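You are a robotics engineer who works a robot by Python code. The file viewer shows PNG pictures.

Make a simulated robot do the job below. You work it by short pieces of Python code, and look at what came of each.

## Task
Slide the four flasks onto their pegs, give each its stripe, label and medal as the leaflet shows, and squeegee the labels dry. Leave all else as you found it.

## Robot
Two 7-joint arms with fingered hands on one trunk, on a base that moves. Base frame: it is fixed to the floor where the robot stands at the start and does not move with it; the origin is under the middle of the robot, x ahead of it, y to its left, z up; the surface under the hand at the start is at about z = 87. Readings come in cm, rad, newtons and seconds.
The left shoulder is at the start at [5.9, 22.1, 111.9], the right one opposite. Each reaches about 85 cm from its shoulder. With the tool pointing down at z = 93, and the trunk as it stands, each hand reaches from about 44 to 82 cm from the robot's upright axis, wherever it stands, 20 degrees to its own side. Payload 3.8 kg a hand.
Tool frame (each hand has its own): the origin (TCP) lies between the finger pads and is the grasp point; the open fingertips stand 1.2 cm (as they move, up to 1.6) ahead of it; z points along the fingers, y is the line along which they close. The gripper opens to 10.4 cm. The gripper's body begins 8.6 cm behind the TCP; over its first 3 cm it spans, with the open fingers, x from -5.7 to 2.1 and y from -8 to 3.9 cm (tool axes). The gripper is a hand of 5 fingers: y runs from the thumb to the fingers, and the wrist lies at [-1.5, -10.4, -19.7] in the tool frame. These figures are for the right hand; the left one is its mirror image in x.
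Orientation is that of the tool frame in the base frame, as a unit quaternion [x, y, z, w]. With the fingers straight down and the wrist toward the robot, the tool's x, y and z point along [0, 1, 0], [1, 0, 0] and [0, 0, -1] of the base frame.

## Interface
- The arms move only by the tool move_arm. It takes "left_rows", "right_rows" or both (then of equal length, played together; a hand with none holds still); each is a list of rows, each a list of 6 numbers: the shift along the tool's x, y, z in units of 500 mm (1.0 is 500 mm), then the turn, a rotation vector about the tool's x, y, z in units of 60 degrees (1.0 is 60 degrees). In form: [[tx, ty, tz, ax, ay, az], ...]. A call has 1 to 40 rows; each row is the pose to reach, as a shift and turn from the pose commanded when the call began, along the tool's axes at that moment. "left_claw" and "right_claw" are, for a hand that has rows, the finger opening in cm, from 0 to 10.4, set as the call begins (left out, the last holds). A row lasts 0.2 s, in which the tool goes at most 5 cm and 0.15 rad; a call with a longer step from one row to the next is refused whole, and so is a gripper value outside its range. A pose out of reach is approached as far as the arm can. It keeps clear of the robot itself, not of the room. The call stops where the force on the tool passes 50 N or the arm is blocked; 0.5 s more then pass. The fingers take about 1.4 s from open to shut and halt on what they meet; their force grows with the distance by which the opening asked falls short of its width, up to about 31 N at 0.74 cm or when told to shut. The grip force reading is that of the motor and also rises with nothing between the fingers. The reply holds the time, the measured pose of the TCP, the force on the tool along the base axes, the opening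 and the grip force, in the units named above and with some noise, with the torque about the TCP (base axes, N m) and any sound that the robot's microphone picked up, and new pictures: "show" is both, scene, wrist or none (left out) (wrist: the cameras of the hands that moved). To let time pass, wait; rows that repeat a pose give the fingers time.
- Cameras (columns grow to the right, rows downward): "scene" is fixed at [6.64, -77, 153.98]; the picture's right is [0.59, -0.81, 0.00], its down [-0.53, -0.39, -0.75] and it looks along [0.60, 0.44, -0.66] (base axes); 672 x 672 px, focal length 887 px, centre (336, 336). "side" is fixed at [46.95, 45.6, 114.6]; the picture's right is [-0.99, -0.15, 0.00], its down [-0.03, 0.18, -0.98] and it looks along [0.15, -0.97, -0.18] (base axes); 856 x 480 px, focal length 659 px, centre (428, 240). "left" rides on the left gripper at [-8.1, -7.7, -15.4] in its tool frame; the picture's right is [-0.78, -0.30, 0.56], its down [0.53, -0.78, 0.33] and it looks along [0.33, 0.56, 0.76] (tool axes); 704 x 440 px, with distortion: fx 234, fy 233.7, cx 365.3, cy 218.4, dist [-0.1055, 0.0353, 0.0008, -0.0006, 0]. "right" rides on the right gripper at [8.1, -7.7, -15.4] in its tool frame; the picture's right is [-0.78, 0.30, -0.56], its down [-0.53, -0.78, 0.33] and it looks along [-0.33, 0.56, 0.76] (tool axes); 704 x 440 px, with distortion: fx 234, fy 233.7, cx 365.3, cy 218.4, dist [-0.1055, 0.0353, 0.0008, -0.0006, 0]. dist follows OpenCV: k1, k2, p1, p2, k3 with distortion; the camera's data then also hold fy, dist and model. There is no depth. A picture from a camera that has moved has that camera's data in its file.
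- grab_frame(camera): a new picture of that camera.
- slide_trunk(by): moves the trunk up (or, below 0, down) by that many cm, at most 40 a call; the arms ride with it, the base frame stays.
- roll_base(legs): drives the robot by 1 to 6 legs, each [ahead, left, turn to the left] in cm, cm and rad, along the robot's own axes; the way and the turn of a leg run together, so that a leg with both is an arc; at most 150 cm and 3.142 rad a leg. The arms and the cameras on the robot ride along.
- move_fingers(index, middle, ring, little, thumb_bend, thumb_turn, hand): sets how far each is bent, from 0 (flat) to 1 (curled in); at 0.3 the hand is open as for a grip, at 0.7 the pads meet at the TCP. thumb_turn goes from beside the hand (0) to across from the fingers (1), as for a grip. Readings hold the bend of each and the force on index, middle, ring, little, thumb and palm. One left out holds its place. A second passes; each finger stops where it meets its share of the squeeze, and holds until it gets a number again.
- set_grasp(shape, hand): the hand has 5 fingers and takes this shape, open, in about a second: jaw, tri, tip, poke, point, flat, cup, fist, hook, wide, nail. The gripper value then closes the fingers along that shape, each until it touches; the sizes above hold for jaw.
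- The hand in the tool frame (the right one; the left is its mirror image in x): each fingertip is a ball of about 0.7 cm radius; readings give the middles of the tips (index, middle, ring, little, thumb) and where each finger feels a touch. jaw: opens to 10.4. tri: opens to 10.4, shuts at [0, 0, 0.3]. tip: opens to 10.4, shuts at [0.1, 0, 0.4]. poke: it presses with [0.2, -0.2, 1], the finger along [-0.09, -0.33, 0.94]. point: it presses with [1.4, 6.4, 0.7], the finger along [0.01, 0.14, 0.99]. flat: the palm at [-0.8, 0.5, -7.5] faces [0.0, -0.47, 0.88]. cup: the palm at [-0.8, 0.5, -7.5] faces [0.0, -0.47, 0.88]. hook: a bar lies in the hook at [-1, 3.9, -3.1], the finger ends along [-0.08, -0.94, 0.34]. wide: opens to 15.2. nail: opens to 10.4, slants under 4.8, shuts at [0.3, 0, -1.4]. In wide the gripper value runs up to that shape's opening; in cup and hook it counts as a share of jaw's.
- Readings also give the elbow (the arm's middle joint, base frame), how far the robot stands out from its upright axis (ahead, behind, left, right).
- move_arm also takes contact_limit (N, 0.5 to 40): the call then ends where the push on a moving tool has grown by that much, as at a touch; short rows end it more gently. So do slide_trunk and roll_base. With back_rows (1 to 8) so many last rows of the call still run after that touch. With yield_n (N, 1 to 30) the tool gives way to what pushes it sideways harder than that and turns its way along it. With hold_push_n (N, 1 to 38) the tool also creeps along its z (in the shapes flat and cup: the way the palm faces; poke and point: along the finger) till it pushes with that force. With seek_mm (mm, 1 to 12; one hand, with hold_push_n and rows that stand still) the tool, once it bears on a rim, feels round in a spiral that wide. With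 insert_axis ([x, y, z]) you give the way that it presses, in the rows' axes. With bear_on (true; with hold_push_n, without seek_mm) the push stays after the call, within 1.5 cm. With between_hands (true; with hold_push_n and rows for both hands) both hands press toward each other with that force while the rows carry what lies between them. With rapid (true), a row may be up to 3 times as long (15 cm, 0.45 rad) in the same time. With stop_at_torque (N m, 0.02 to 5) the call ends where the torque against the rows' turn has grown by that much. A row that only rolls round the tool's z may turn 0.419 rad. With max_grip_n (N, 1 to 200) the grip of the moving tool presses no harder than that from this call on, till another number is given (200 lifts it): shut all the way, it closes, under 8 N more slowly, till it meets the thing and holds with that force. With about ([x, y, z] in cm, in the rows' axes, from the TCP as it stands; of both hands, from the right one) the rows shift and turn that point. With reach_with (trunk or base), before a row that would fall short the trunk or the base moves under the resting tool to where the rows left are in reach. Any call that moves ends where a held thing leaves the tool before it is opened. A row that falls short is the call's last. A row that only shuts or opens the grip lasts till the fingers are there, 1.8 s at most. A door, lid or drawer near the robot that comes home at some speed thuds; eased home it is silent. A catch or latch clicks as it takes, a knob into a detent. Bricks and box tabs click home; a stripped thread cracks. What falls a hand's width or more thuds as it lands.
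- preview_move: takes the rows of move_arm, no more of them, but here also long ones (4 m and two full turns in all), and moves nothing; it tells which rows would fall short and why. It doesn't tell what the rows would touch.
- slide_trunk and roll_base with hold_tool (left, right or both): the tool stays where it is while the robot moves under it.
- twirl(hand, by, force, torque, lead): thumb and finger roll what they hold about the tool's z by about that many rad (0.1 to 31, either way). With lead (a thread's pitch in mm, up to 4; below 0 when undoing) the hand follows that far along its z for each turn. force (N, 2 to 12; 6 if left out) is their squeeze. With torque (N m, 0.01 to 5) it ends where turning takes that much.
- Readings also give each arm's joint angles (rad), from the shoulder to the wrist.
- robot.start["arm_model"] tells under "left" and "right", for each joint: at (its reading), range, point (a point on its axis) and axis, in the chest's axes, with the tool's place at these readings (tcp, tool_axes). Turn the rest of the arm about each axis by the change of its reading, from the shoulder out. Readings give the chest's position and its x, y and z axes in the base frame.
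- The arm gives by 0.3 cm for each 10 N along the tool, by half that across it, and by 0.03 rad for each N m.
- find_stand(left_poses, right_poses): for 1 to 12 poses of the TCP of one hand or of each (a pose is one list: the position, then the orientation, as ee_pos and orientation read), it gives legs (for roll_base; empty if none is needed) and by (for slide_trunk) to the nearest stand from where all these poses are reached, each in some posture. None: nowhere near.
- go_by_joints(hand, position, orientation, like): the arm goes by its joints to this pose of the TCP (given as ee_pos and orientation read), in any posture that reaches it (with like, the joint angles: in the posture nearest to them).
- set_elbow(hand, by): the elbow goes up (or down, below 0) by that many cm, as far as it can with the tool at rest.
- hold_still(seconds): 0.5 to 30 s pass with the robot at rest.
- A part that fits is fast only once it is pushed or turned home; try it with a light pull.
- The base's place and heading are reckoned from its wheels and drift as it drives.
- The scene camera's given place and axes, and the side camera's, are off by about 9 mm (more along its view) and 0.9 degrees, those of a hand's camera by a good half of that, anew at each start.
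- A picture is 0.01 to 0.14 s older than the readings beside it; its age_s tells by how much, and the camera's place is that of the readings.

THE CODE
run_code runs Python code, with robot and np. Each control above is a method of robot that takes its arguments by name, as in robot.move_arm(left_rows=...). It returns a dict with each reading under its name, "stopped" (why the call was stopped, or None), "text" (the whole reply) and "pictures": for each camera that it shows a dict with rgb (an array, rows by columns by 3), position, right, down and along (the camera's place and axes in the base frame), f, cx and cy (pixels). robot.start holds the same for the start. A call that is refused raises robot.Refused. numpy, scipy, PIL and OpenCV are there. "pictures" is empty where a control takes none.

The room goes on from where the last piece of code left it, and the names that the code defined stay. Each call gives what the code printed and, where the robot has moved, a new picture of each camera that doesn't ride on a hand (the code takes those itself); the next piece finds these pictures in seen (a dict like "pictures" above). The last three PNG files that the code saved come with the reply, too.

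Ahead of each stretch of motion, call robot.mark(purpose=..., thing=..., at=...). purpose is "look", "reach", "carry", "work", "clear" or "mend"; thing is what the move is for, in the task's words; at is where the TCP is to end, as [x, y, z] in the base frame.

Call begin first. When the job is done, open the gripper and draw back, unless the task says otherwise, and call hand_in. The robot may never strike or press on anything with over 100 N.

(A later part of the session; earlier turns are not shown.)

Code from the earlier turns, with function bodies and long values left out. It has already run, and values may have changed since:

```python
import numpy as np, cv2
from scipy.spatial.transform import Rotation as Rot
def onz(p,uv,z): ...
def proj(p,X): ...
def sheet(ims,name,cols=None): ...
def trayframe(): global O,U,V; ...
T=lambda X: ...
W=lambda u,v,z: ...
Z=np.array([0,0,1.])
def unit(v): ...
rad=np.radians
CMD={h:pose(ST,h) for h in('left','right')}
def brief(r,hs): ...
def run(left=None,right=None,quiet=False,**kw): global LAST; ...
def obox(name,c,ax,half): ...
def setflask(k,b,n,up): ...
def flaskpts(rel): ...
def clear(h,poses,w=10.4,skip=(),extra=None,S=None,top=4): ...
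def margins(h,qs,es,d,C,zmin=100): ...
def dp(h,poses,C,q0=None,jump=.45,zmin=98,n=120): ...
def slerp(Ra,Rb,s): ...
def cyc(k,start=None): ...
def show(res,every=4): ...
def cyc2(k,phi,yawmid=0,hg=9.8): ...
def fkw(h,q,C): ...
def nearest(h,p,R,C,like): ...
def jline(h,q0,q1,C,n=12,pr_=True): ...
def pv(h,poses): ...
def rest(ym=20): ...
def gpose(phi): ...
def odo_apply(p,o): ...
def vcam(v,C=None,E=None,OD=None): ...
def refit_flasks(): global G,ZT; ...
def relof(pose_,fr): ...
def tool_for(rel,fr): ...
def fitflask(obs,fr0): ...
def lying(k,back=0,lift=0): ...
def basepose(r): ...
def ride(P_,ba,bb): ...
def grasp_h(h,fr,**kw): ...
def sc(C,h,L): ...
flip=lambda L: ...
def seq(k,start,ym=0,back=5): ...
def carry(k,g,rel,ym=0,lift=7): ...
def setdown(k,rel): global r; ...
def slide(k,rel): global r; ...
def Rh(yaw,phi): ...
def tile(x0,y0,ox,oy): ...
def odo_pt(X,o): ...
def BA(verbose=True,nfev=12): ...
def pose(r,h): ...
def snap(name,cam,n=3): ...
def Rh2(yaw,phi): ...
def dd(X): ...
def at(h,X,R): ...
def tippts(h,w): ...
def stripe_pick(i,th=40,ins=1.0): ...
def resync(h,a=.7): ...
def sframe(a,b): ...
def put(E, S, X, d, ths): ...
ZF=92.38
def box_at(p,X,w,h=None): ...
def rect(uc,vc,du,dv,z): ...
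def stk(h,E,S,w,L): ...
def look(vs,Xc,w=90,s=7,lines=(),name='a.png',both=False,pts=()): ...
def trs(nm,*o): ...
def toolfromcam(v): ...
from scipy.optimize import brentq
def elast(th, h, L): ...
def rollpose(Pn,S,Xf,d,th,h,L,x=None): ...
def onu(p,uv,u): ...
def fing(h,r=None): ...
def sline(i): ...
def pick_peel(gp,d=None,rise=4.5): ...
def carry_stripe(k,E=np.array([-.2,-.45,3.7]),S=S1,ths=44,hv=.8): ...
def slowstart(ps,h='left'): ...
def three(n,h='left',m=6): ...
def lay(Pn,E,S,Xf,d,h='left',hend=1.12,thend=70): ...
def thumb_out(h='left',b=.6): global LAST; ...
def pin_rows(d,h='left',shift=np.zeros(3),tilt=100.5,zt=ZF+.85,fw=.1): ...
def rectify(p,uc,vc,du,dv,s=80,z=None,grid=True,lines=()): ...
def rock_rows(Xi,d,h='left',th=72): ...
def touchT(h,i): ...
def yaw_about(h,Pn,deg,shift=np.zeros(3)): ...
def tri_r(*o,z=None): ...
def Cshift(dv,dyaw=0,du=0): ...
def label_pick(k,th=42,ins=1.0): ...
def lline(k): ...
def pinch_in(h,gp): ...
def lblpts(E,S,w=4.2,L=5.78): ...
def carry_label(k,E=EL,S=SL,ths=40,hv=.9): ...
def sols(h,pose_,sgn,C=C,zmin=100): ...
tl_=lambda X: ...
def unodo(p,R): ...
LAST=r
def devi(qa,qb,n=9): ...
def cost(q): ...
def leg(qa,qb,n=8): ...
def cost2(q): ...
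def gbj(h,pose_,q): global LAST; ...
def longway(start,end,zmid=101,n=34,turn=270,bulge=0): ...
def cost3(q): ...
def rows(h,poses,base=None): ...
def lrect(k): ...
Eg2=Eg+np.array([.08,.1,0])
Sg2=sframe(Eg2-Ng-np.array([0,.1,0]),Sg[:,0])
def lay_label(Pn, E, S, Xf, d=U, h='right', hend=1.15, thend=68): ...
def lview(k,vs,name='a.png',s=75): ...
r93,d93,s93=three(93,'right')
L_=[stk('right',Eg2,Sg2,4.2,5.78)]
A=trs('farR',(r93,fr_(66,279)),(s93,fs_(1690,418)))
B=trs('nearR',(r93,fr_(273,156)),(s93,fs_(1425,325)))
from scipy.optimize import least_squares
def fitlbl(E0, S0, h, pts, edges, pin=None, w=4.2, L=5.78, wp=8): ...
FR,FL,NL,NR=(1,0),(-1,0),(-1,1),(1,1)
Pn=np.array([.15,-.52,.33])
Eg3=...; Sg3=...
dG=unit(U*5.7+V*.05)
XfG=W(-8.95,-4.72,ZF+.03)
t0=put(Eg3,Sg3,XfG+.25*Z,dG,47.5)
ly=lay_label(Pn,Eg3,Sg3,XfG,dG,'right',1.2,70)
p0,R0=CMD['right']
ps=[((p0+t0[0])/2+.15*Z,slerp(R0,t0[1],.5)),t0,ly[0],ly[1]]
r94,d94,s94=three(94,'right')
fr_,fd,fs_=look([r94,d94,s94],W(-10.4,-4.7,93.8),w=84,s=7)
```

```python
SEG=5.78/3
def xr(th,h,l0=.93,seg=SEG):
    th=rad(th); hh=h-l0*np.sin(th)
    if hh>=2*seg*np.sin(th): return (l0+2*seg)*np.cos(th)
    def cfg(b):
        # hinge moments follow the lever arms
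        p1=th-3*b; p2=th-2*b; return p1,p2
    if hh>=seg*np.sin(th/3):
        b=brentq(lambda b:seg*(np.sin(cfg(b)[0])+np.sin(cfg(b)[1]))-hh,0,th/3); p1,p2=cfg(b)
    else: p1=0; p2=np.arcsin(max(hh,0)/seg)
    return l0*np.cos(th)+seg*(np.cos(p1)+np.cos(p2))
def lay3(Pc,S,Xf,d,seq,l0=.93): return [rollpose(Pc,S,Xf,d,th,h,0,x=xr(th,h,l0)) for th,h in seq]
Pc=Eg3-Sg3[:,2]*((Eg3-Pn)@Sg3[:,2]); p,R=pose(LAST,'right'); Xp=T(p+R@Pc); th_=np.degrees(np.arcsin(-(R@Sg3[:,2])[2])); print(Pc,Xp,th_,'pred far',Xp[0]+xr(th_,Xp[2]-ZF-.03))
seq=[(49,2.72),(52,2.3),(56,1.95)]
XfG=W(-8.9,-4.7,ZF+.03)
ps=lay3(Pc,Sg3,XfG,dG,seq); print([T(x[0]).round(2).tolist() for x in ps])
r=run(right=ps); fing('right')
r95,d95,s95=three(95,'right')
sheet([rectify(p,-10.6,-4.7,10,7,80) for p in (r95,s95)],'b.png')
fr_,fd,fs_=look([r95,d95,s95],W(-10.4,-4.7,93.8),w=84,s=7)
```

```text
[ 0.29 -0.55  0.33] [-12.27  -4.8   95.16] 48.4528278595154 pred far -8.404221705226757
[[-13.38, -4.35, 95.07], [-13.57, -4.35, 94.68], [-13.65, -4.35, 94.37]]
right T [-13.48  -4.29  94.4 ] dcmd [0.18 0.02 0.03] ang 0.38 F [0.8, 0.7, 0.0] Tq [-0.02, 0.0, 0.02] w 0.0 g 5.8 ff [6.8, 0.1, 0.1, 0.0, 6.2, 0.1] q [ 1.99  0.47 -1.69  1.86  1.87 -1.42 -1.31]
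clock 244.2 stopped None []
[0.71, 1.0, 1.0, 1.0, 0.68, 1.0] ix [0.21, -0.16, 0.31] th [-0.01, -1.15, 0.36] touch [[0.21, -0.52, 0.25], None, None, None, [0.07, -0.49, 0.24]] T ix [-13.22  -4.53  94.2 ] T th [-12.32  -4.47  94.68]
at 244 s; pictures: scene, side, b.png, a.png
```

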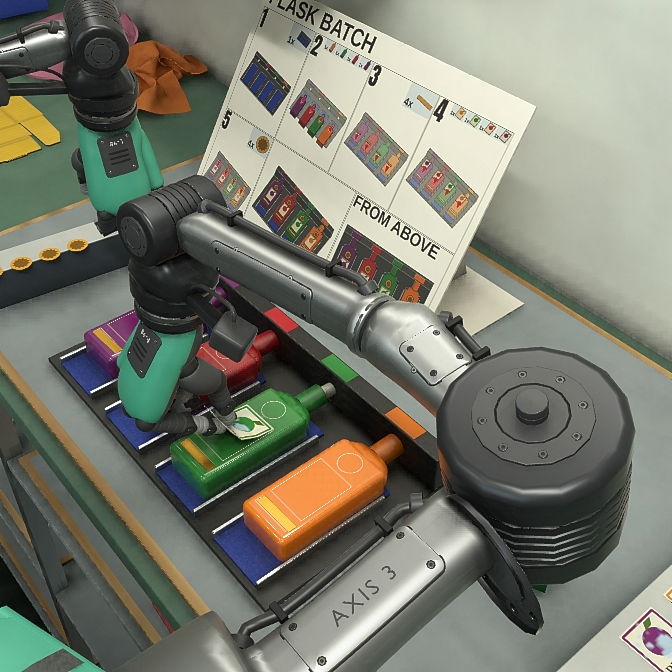

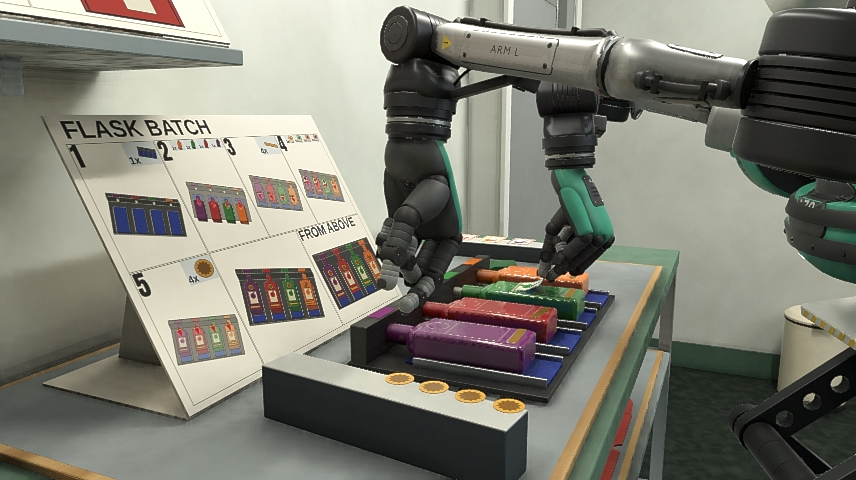

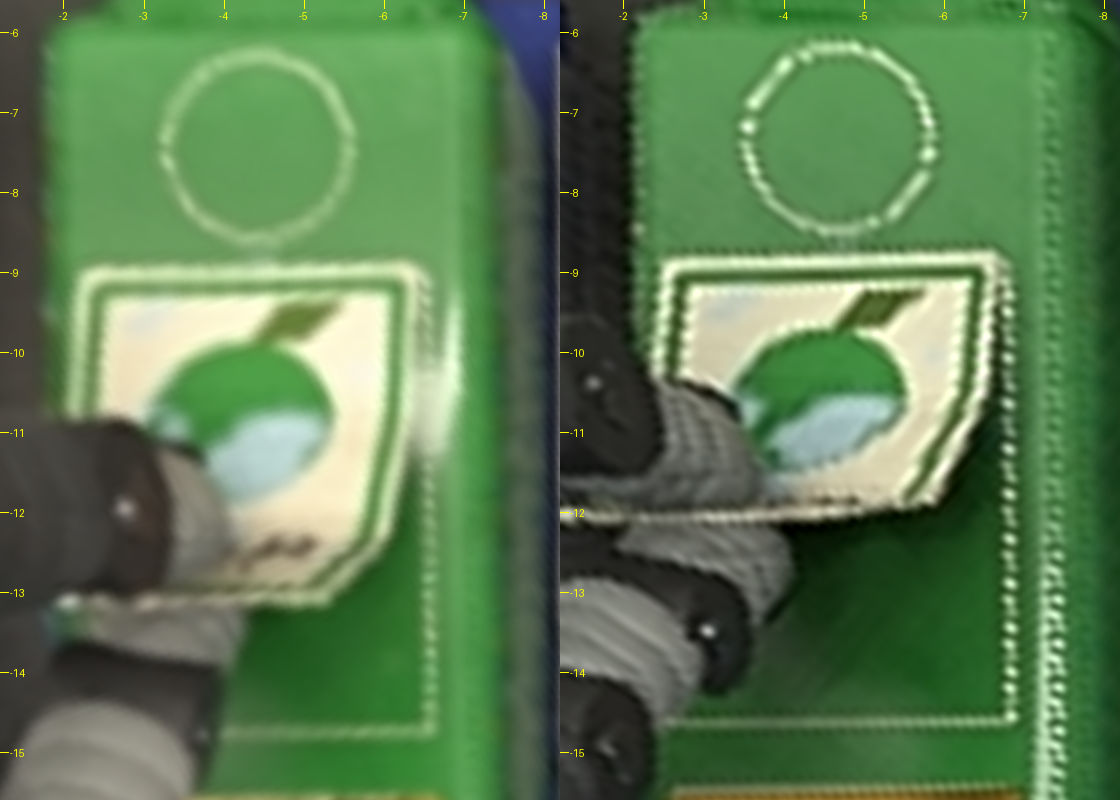

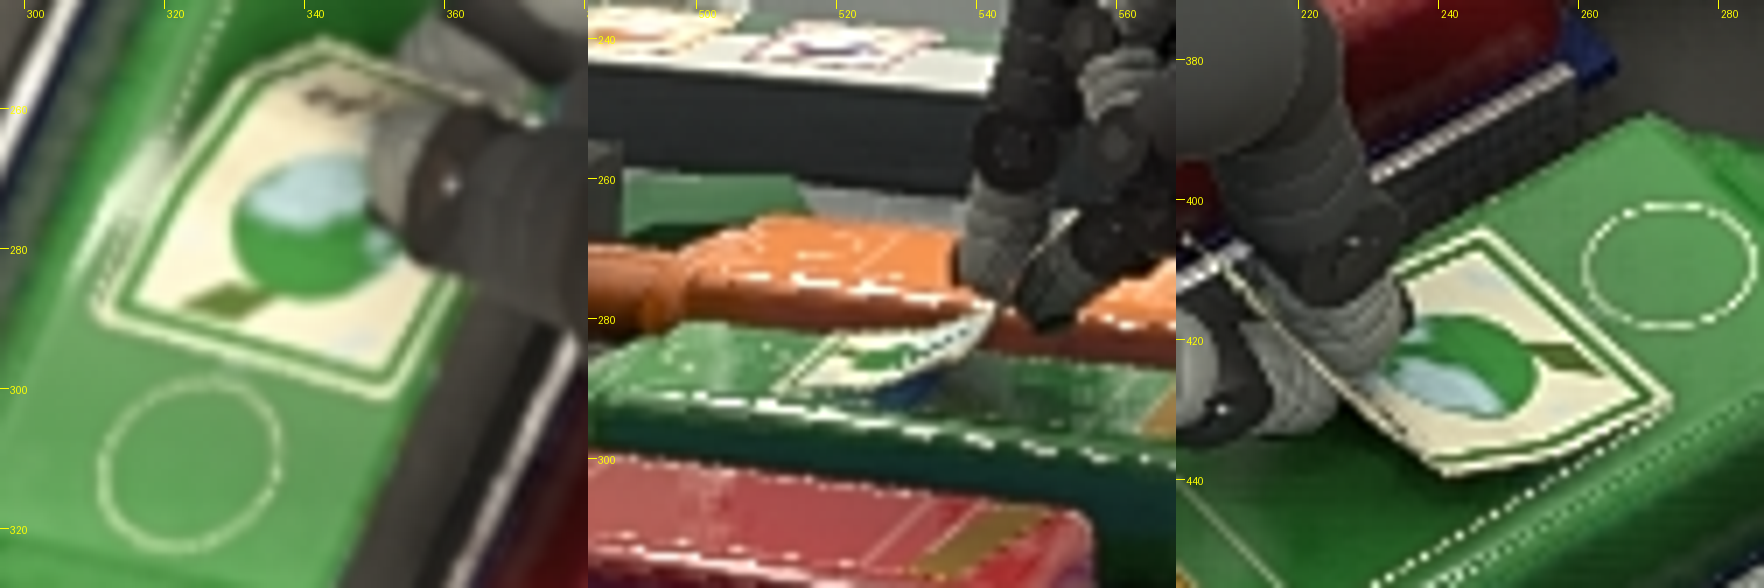

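```python
XfG=W(-8.95,-4.78,ZF+.03)
ps=lay3(Pc,Sg3,XfG,dG,[(61,1.62),(66,1.36),(70,1.2)]); print([T(x[0]).round(2).tolist() for x in ps])
robot.mark(purpose='carry',thing='pear label on the green flask',at=ps[-1][0].tolist())
r=run(right=ps); fing('right')
r96,d96,s96=three(96,'right')
sheet([rectify(p,-10.6,-4.7,10,7,80) for p in (r96,s96)],'b.png')
fr_,fd,fs_=look([r96,d96,s96],W(-11.4,-4.7,93.3),w=84,s=7)
```

```text
[[-13.71, -4.43, 94.1], [-13.7, -4.43, 93.89], [-13.67, -4.43, 93.77]]
right T [-13.59  -4.33  93.81] dcmd [0.11 0.08 0.04] ang 0.27 F [-0.4, 0.3, 0.1] Tq [-0.01, -0.01, -0.01] w 0.0 g 6.1 ff [6.8, 0.0, 0.0, 0.1, 6.1, 0.1] q [ 1.93  0.47 -1.67  1.7   2.07 -1.48 -1.46]
clock 245.3 stopped None []
[0.71, 1.0, 1.0, 1.0, 0.68, 1.0] ix [0.21, -0.16, 0.31] th [-0.01, -1.15, 0.36] touch [[0.18, -0.4, 0.28], None, None, None, [0.12, -0.53, 0.33]] T ix [-13.38  -4.57  93.56] T th [-12.39  -4.5   93.8 ]
at 245 s; pictures: scene, side, b.png, a.png
```

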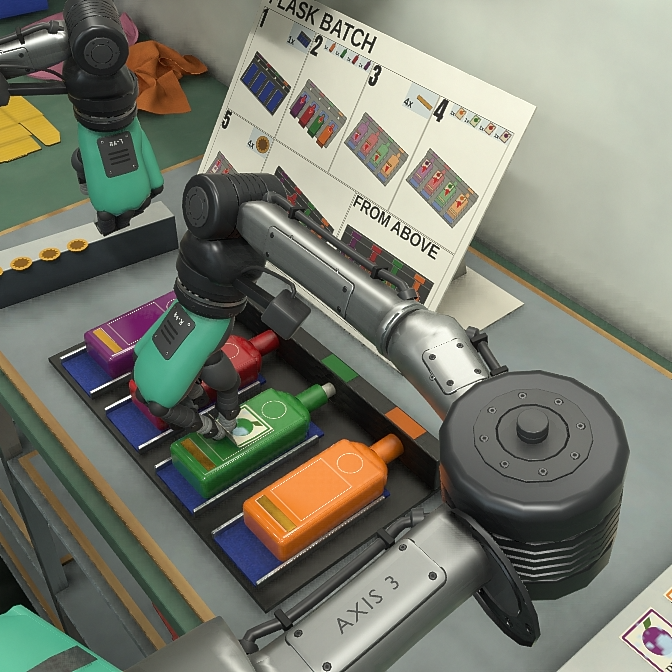

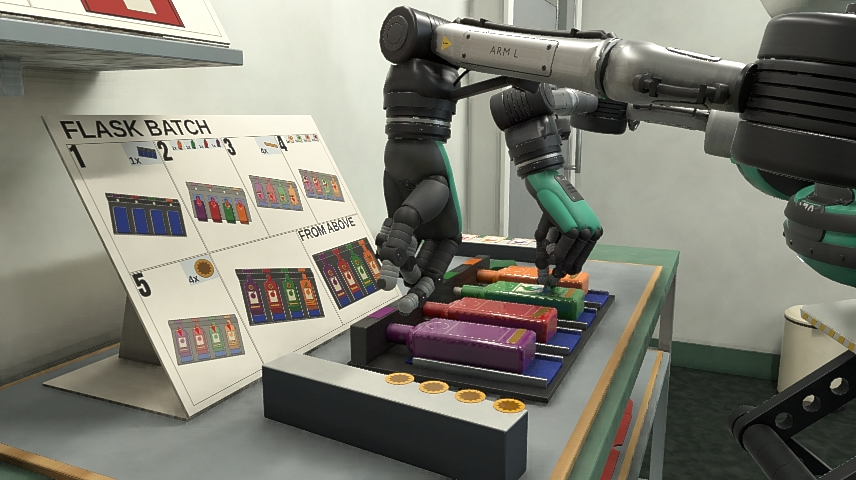

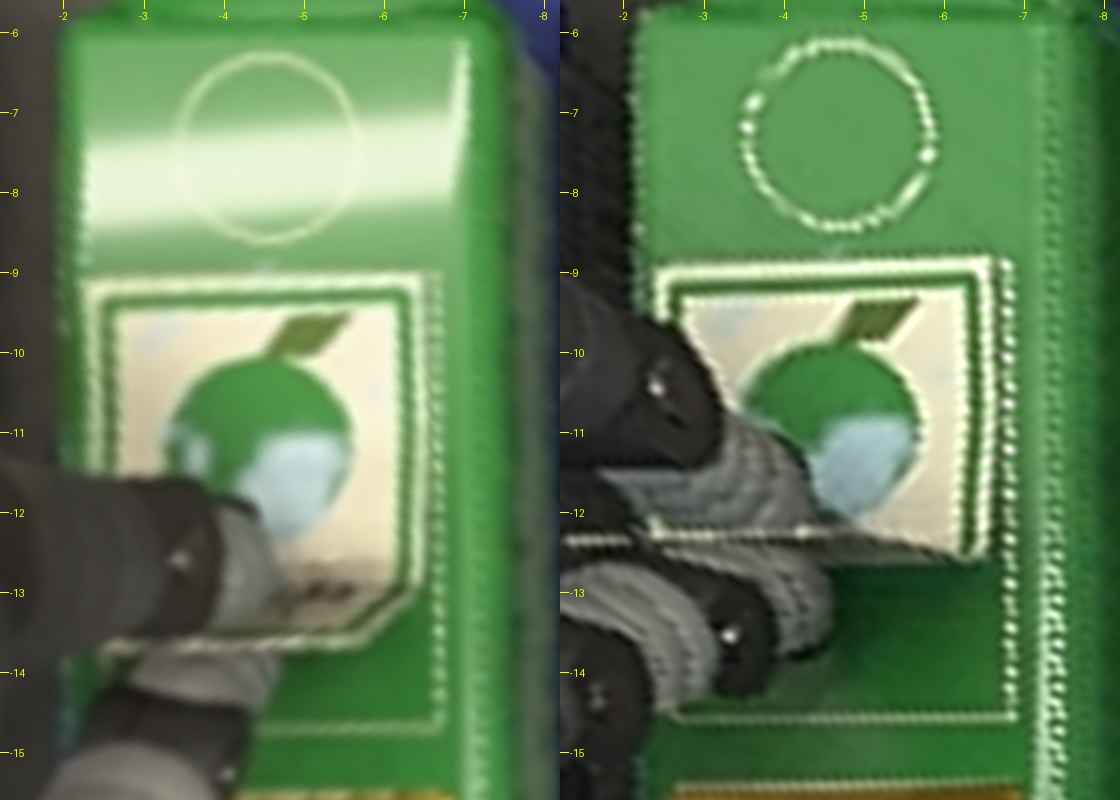

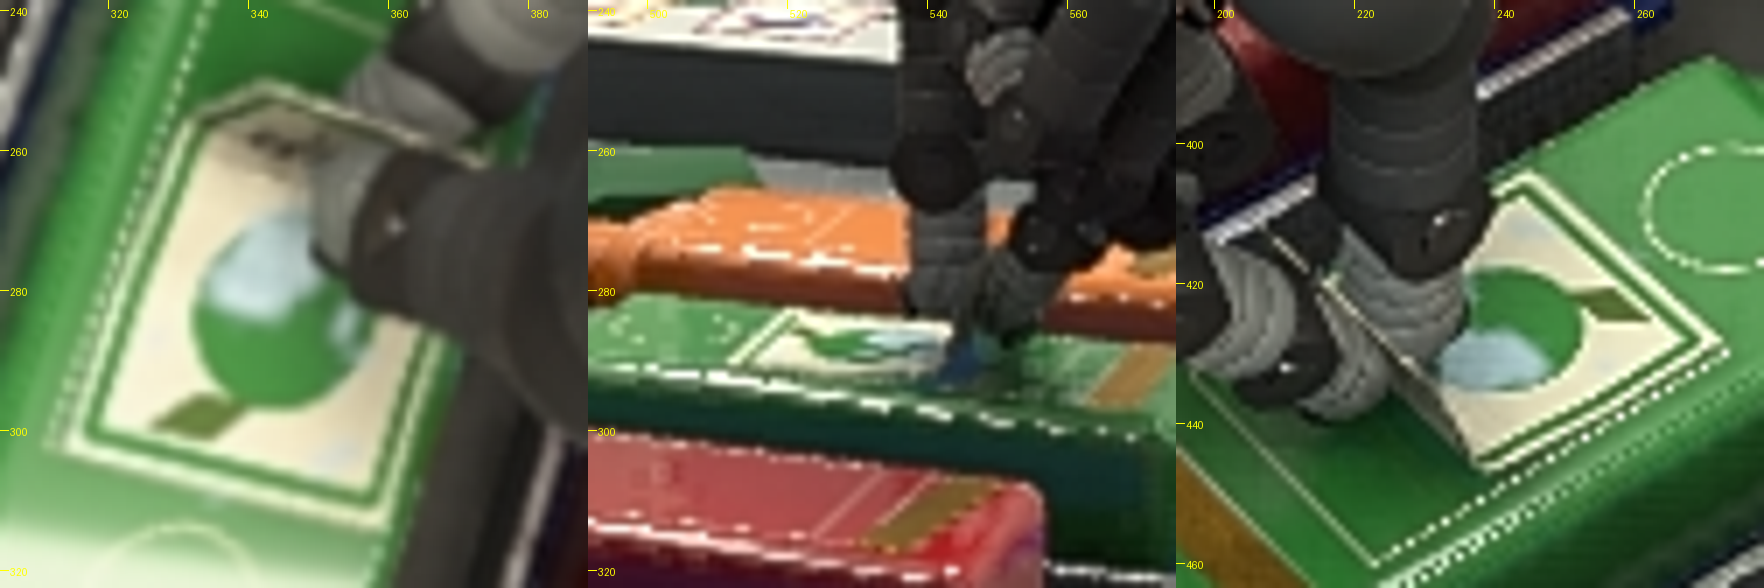

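```python
ps=[yaw_about('right',Pc,-2.0,shift=-.1*V)]
r=run(right=ps); fing('right')
r97,d97,s97=three(97,'right')
sheet([rectify(p,-10.6,-4.7,10,7,80) for p in (r97,s97)],'b.png')
```

```text
right T [-13.67  -4.52  93.87] dcmd [-0.01 -0.01  0.1 ] ang 0.13 F [1.0, 0.1, -0.1] Tq [0.0, 0.01, -0.03] w 0.0 g 6.1 ff [6.5, 0.1, 0.0, 0.0, 5.7, 0.0] q [ 1.93  0.48 -1.67  1.71  2.06 -1.47 -1.43]
clock 246.1 stopped None []
[0.71, 1.0, 1.0, 1.0, 0.68, 1.0] ix [0.14, -0.04, 0.37] th [-0.02, -1.03, 0.27] touch [[0.05, -0.4, 0.32], None, None, None, [0.12, -0.55, 0.26]] T ix [-13.55  -4.68  93.53] T th [-12.62  -4.71  93.92]
at 246 s; pictures: scene, side, b.png
```

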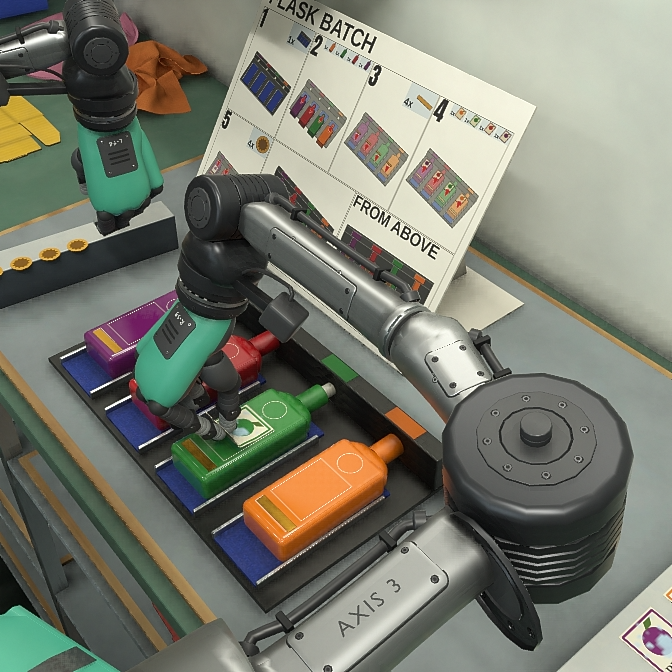

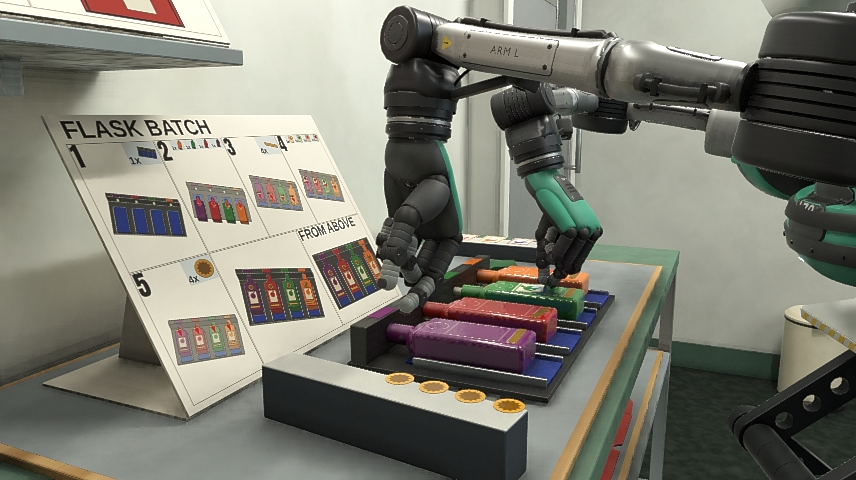

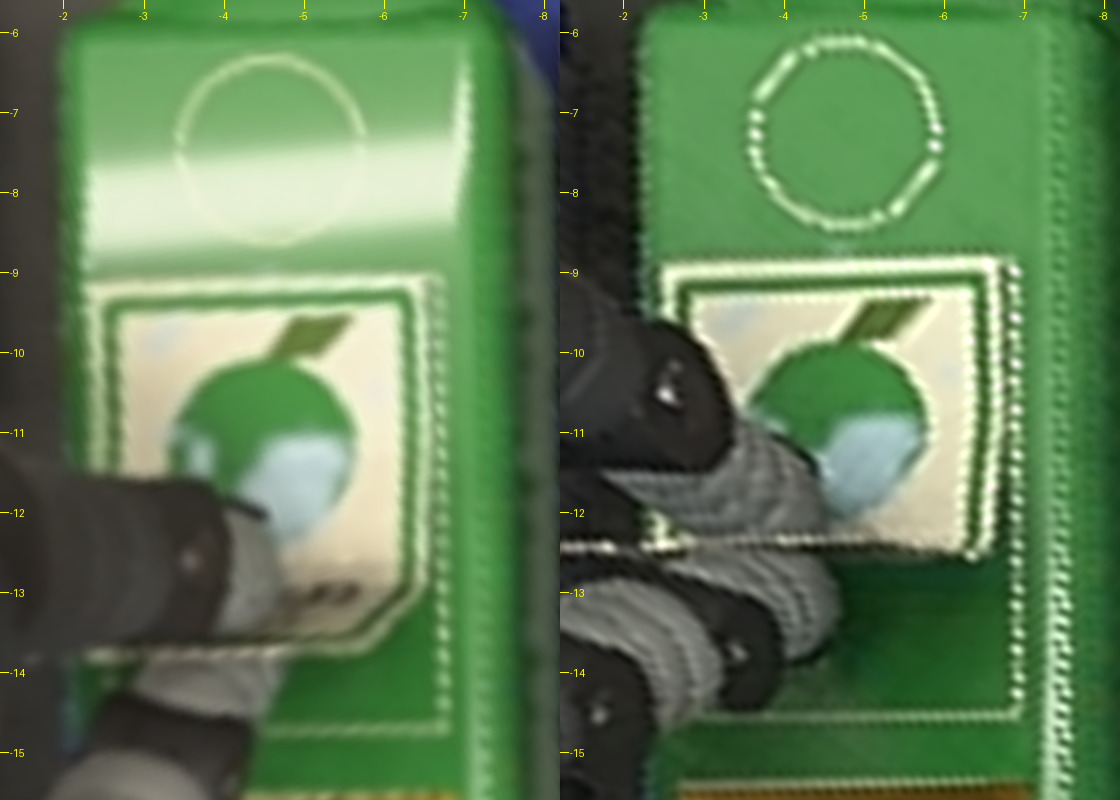

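```python
robot.mark(purpose='work',thing='pear label: pin it with the thumb',at=W(-13.5,-4.5,93.9).tolist())
r=thumb_out('right',.5)
ps=pin_rows(dG,'right',tilt=97,zt=ZF+1.15,fw=-.4)
print(pv('right',ps)); 
r98,d98,s98=three(98,'right')
sheet([rectify(p,-10.6,-4.7,10,7,80) for p in (r98,s98)],'b.png')
```

```text
[0.71, 1.0, 1.0, 1.0, 0.57, 1.0] ix [0.14, -0.04, 0.37] th [-0.24, -2.95, 0.47] touch [[0.15, -0.49, 0.34], None, None, None, None] T ix [-13.54  -4.7   93.53] T th [-10.72  -4.88  94.3 ]
dz 0.55 index [-13.94  -4.68  93.98] thumb [-11.04  -4.85  93.53]
every row is in reach
at 247 s; pictures: scene, side, b.png
```

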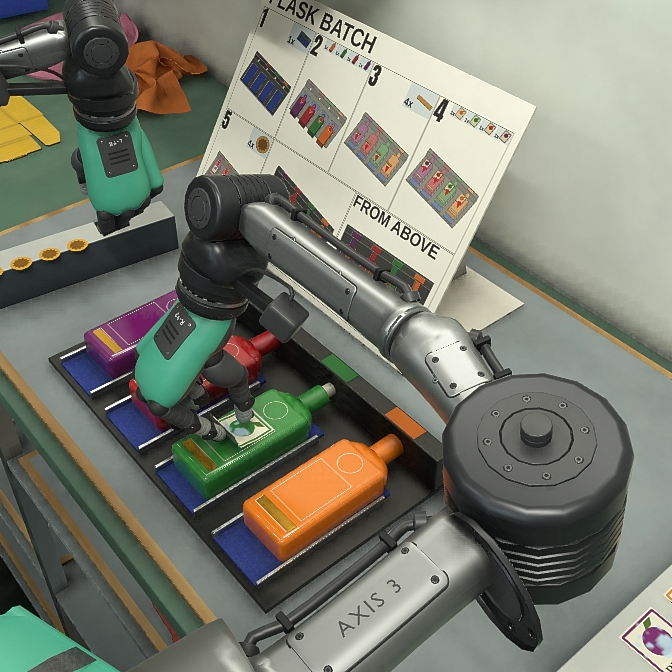

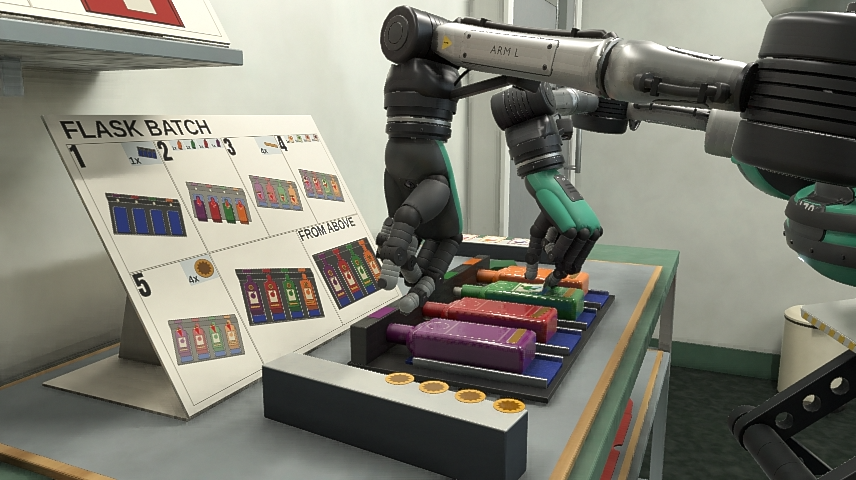

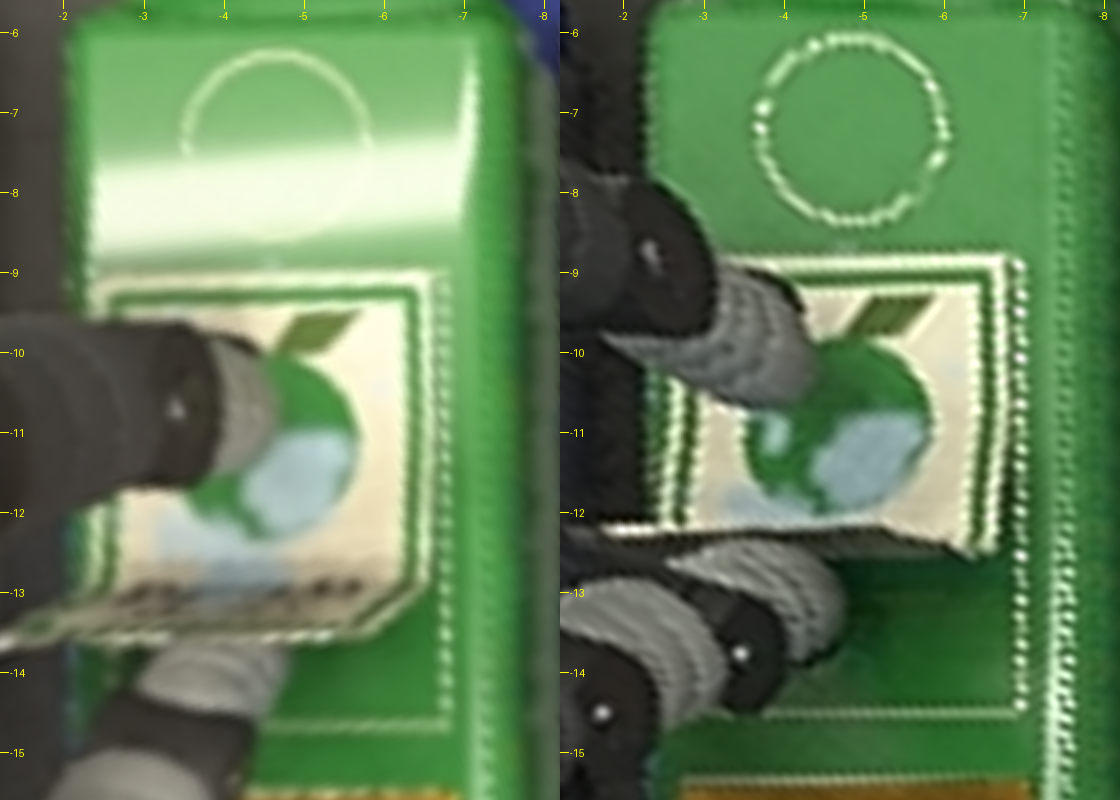

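```python
r=robot.hold_still(seconds=.5); LAST=r; fing('right')
ps=pin_rows(dG,'right',tilt=95,zt=93.3,fw=-.35)
ps.append((ps[-1][0]-.25*Z,ps[-1][1]))
print([T(x[0]).round(2).tolist() for x in ps]); print(pv('right',ps))
r=run(right=ps); fing('right'); print(touchT('right',0),touchT('right',4))
r99,d99,s99=three(99,'right')
sheet([rectify(p,-10.6,-4.7,10,7,80) for p in (r99,s99)],'b.png')
fr_,fd,fs_=look([r99,d99,s99],W(-11.4,-4.7,93.3),w=84,s=7)
```

```text
[0.71, 1.0, 1.0, 1.0, 0.56, 1.0] ix [0.14, -0.04, 0.37] th [-0.29, -3.62, 0.27] touch [[0.08, -0.53, 0.29], None, None, None, None] T ix [-13.55  -4.71  93.53] T th [-10.15  -4.95  94.7 ]
dz 0.08 index [-13.89  -4.68  93.5 ] thumb [-10.29  -4.92  93.3 ]
[[-13.7, -4.51, 93.8], [-13.76, -4.51, 93.83], [-13.81, -4.51, 93.86], [-13.85, -4.51, 93.87], [-13.87, -4.51, 93.86], [-13.87, -4.51, 93.61]]
every row is in reach
right T [-13.84  -4.36  93.86] dcmd [0.07 0.14 0.25] ang 0.25 F [0.3, -0.4, 3.5] Tq [-0.07, -0.07, 0.04] w 1.94 g 2.1 ff [0.4, 0.0, 0.0, 0.0, 4.2, 0.0] q [ 1.79  0.42 -1.61  1.41  2.33 -1.66 -1.59]
clock 249.6 stopped None []
[0.71, 1.0, 1.0, 1.0, 0.55, 1.0] ix [0.14, -0.04, 0.37] th [-0.35, -3.38, 0.3] touch [[0.14, -0.32, -0.49], None, None, None, [0.12, -3.77, 1.21]] T ix [-13.85  -4.53  93.5 ] T th [-10.48  -4.67  93.29]
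[-13.51  -4.54  94.33] [-10.26  -5.25  92.39]
at 250 s; pictures: scene, side, b.png, a.png
```

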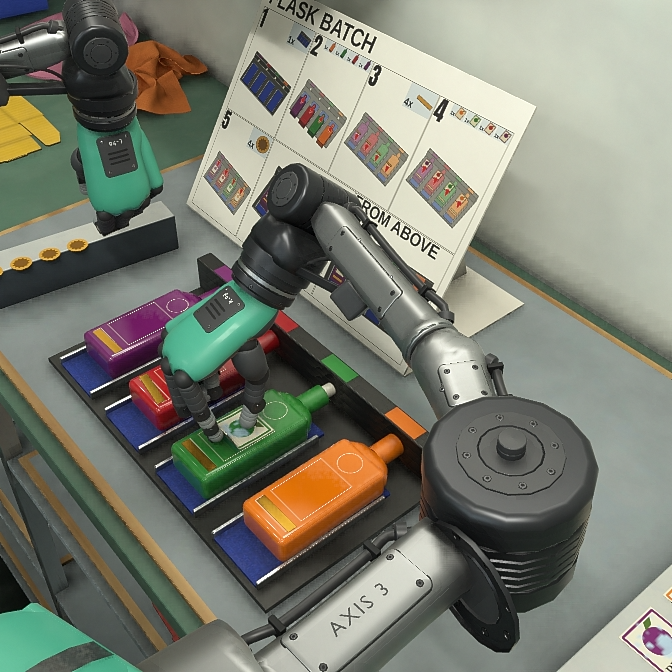

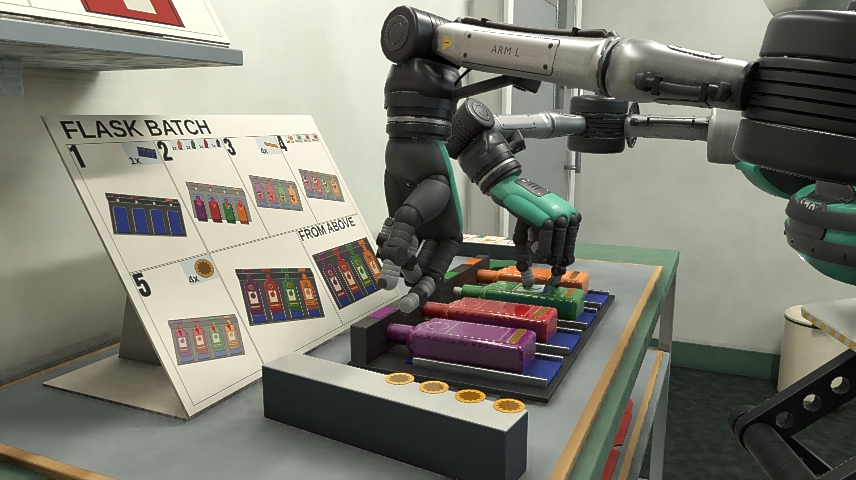

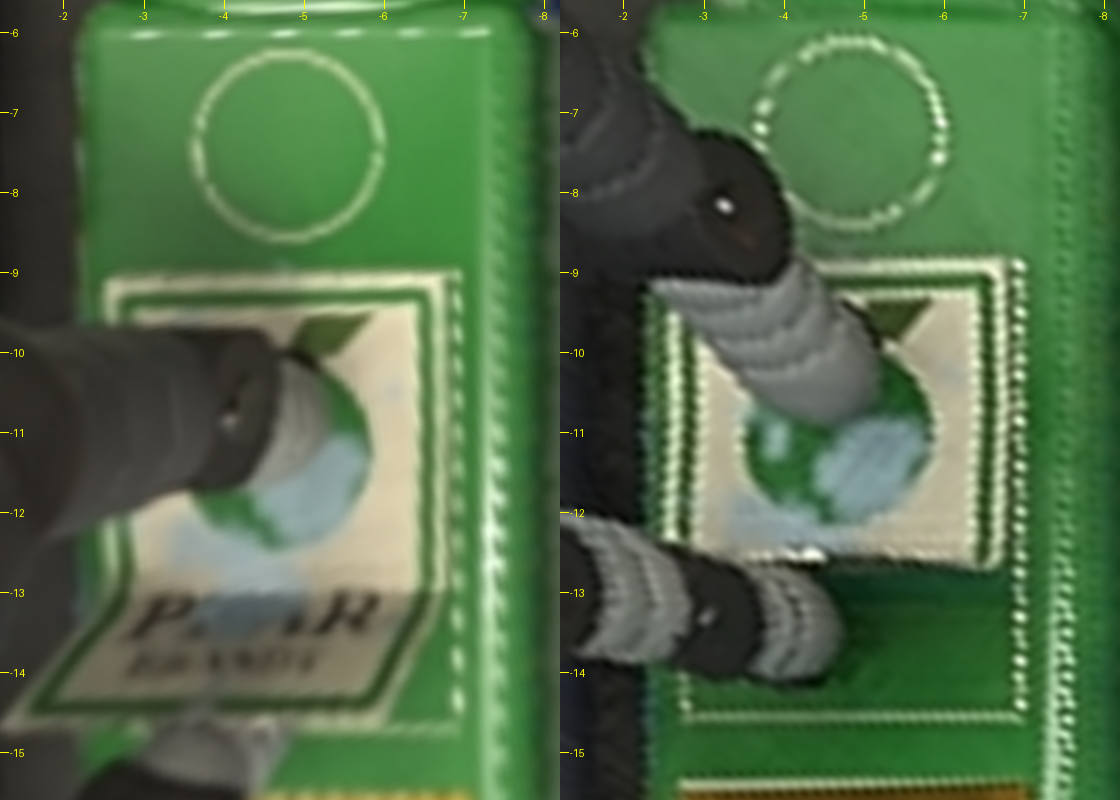

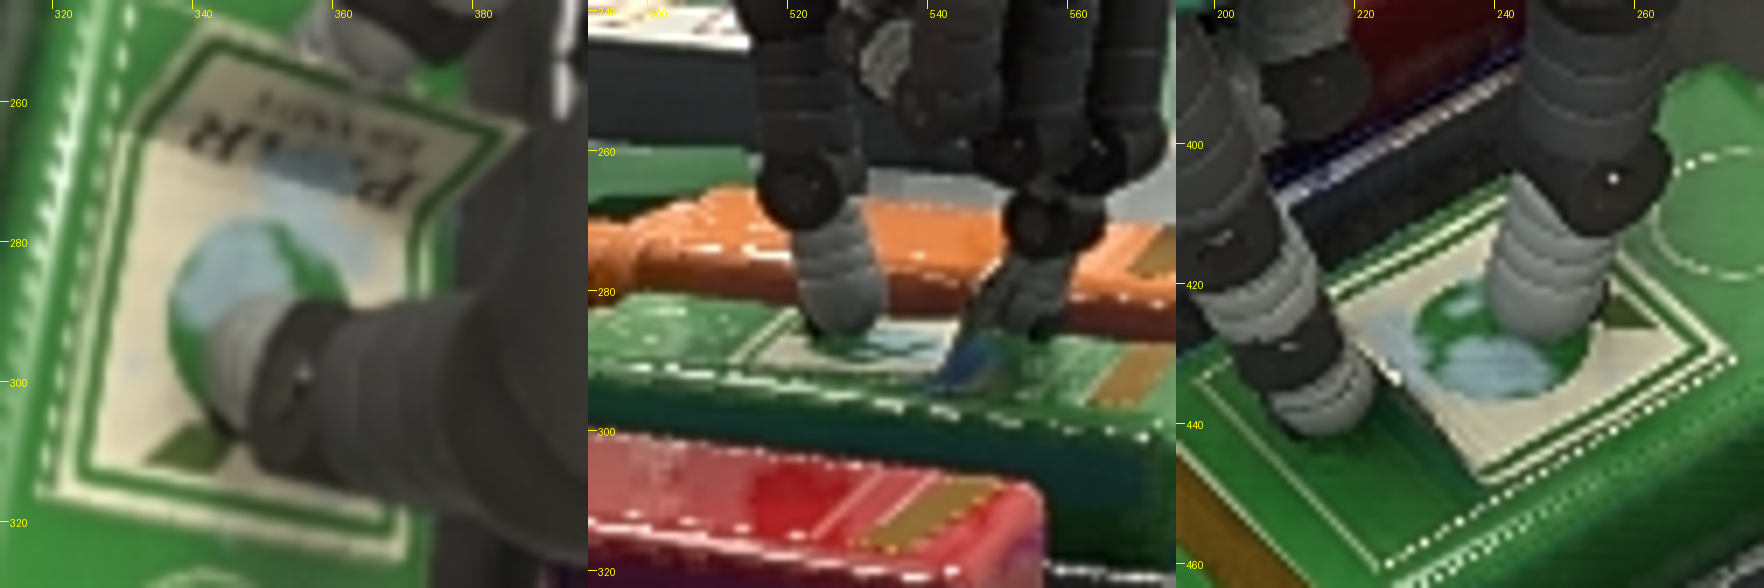

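```python
r=robot.move_fingers(index=.45,hand='right'); LAST=r; fing('right'); print(r['right_finger_forces'] if 'right_finger_forces' in r else '')
r100,d100,s100=three(100,'right')
sheet([rectify(p,-10.6,-4.7,10,7,80) for p in (r100,s100)],'b.png')
fr_,fd,fs_=look([r100,d100,s100],W(-12.4,-4.7,93.3),w=84,s=7)
```

```text
[0.67, 1.0, 1.0, 1.0, 0.53, 1.0] ix [0.06, 0.93, 0.45] th [-0.1, -3.43, 0.42] touch [None, None, None, None, [-0.05, -3.9, 1.18]] T ix [-14.75  -4.26  93.52] T th [-10.44  -4.92  93.24]
at 251 s; pictures: scene, side, b.png, a.png
```

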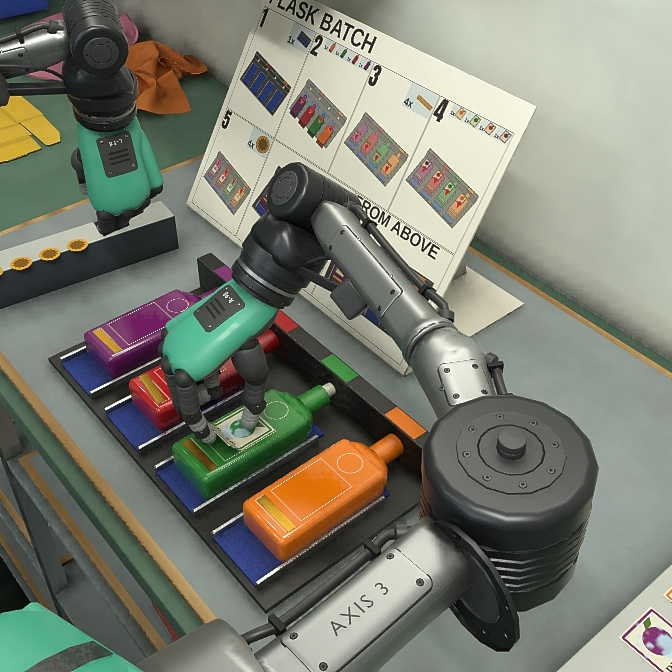

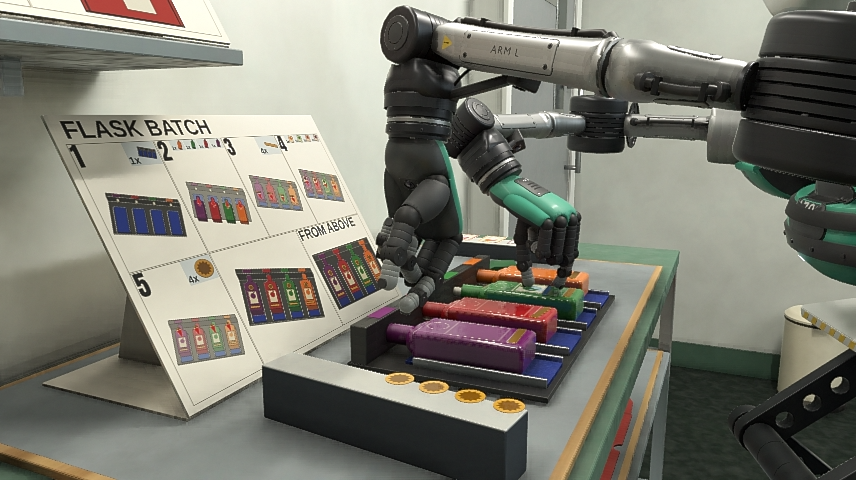

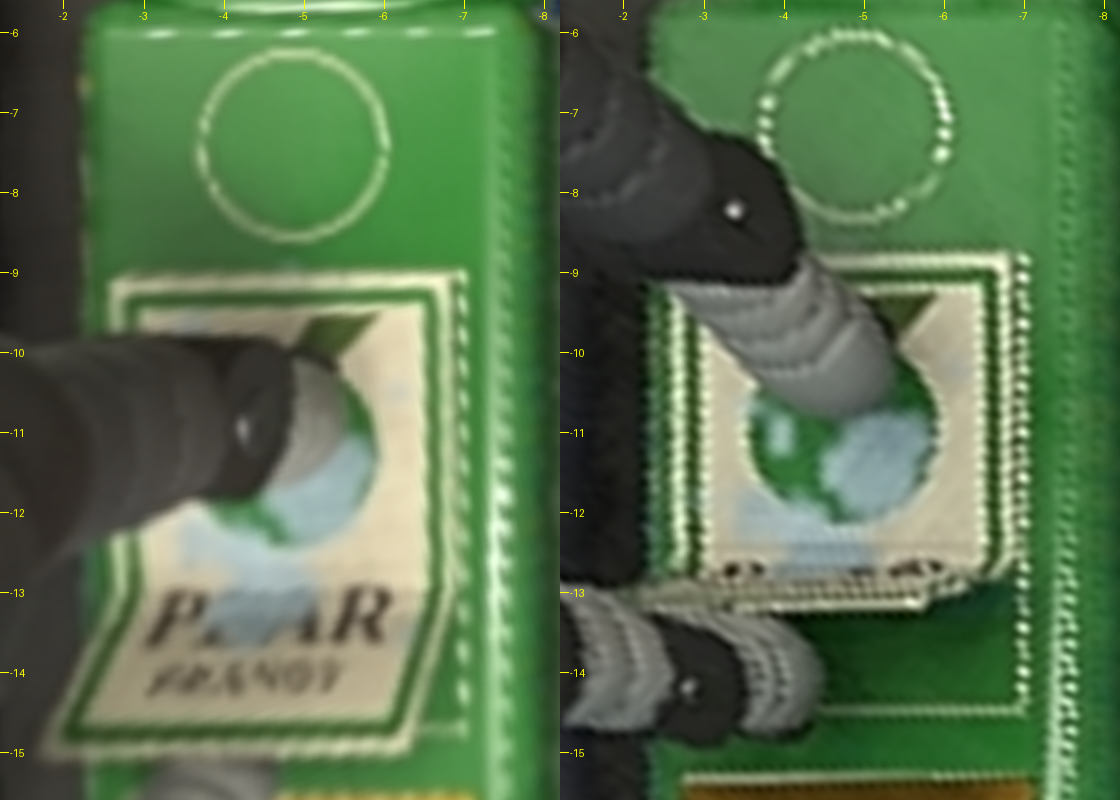

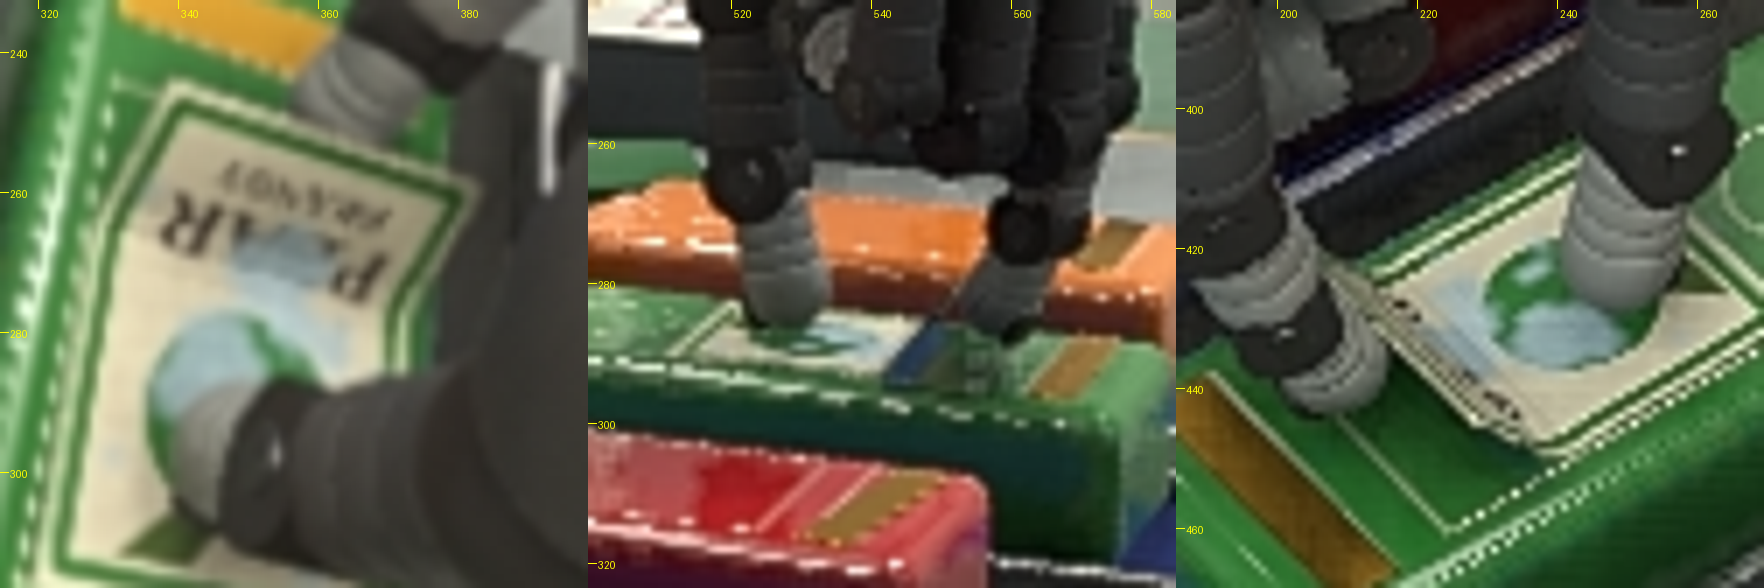

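```python
r=robot.hold_still(seconds=1.5); LAST=r; fing('right'); brief(r,['right'])
r101,d101,s101=three(101,'right')
sheet([rectify(p,-11.6,-4.7,14,7,60) for p in (r101,s101)],'b.png')
fr_,fd,fs_=look([r101,d101,s101],W(-13.4,-4.7,93.3),w=116,s=5)
```

```text
[0.57, 1.0, 1.0, 1.0, 0.54, 1.0] ix [0.01, 2.02, 0.63] th [0.01, -3.13, 0.3] touch [None, None, None, None, [-0.09, -3.51, 1.16]] T ix [-15.84  -4.05  93.34] T th [-10.77  -4.99  93.31]
right T [-13.81  -4.39  93.83] dcmd [0.09 0.11 0.22] ang 0.38 F [0.9, 0.2, 3.0] Tq [-0.01, -0.08, 0.02] w 3.62 g 1.9 ff [0.1, 0.0, 0.0, 0.0, 2.8, 0.0] q [ 1.79  0.42 -1.61  1.42  2.33 -1.66 -1.59]
clock 252.5 stopped None []
at 252 s; pictures: scene, side, b.png, a.png
```

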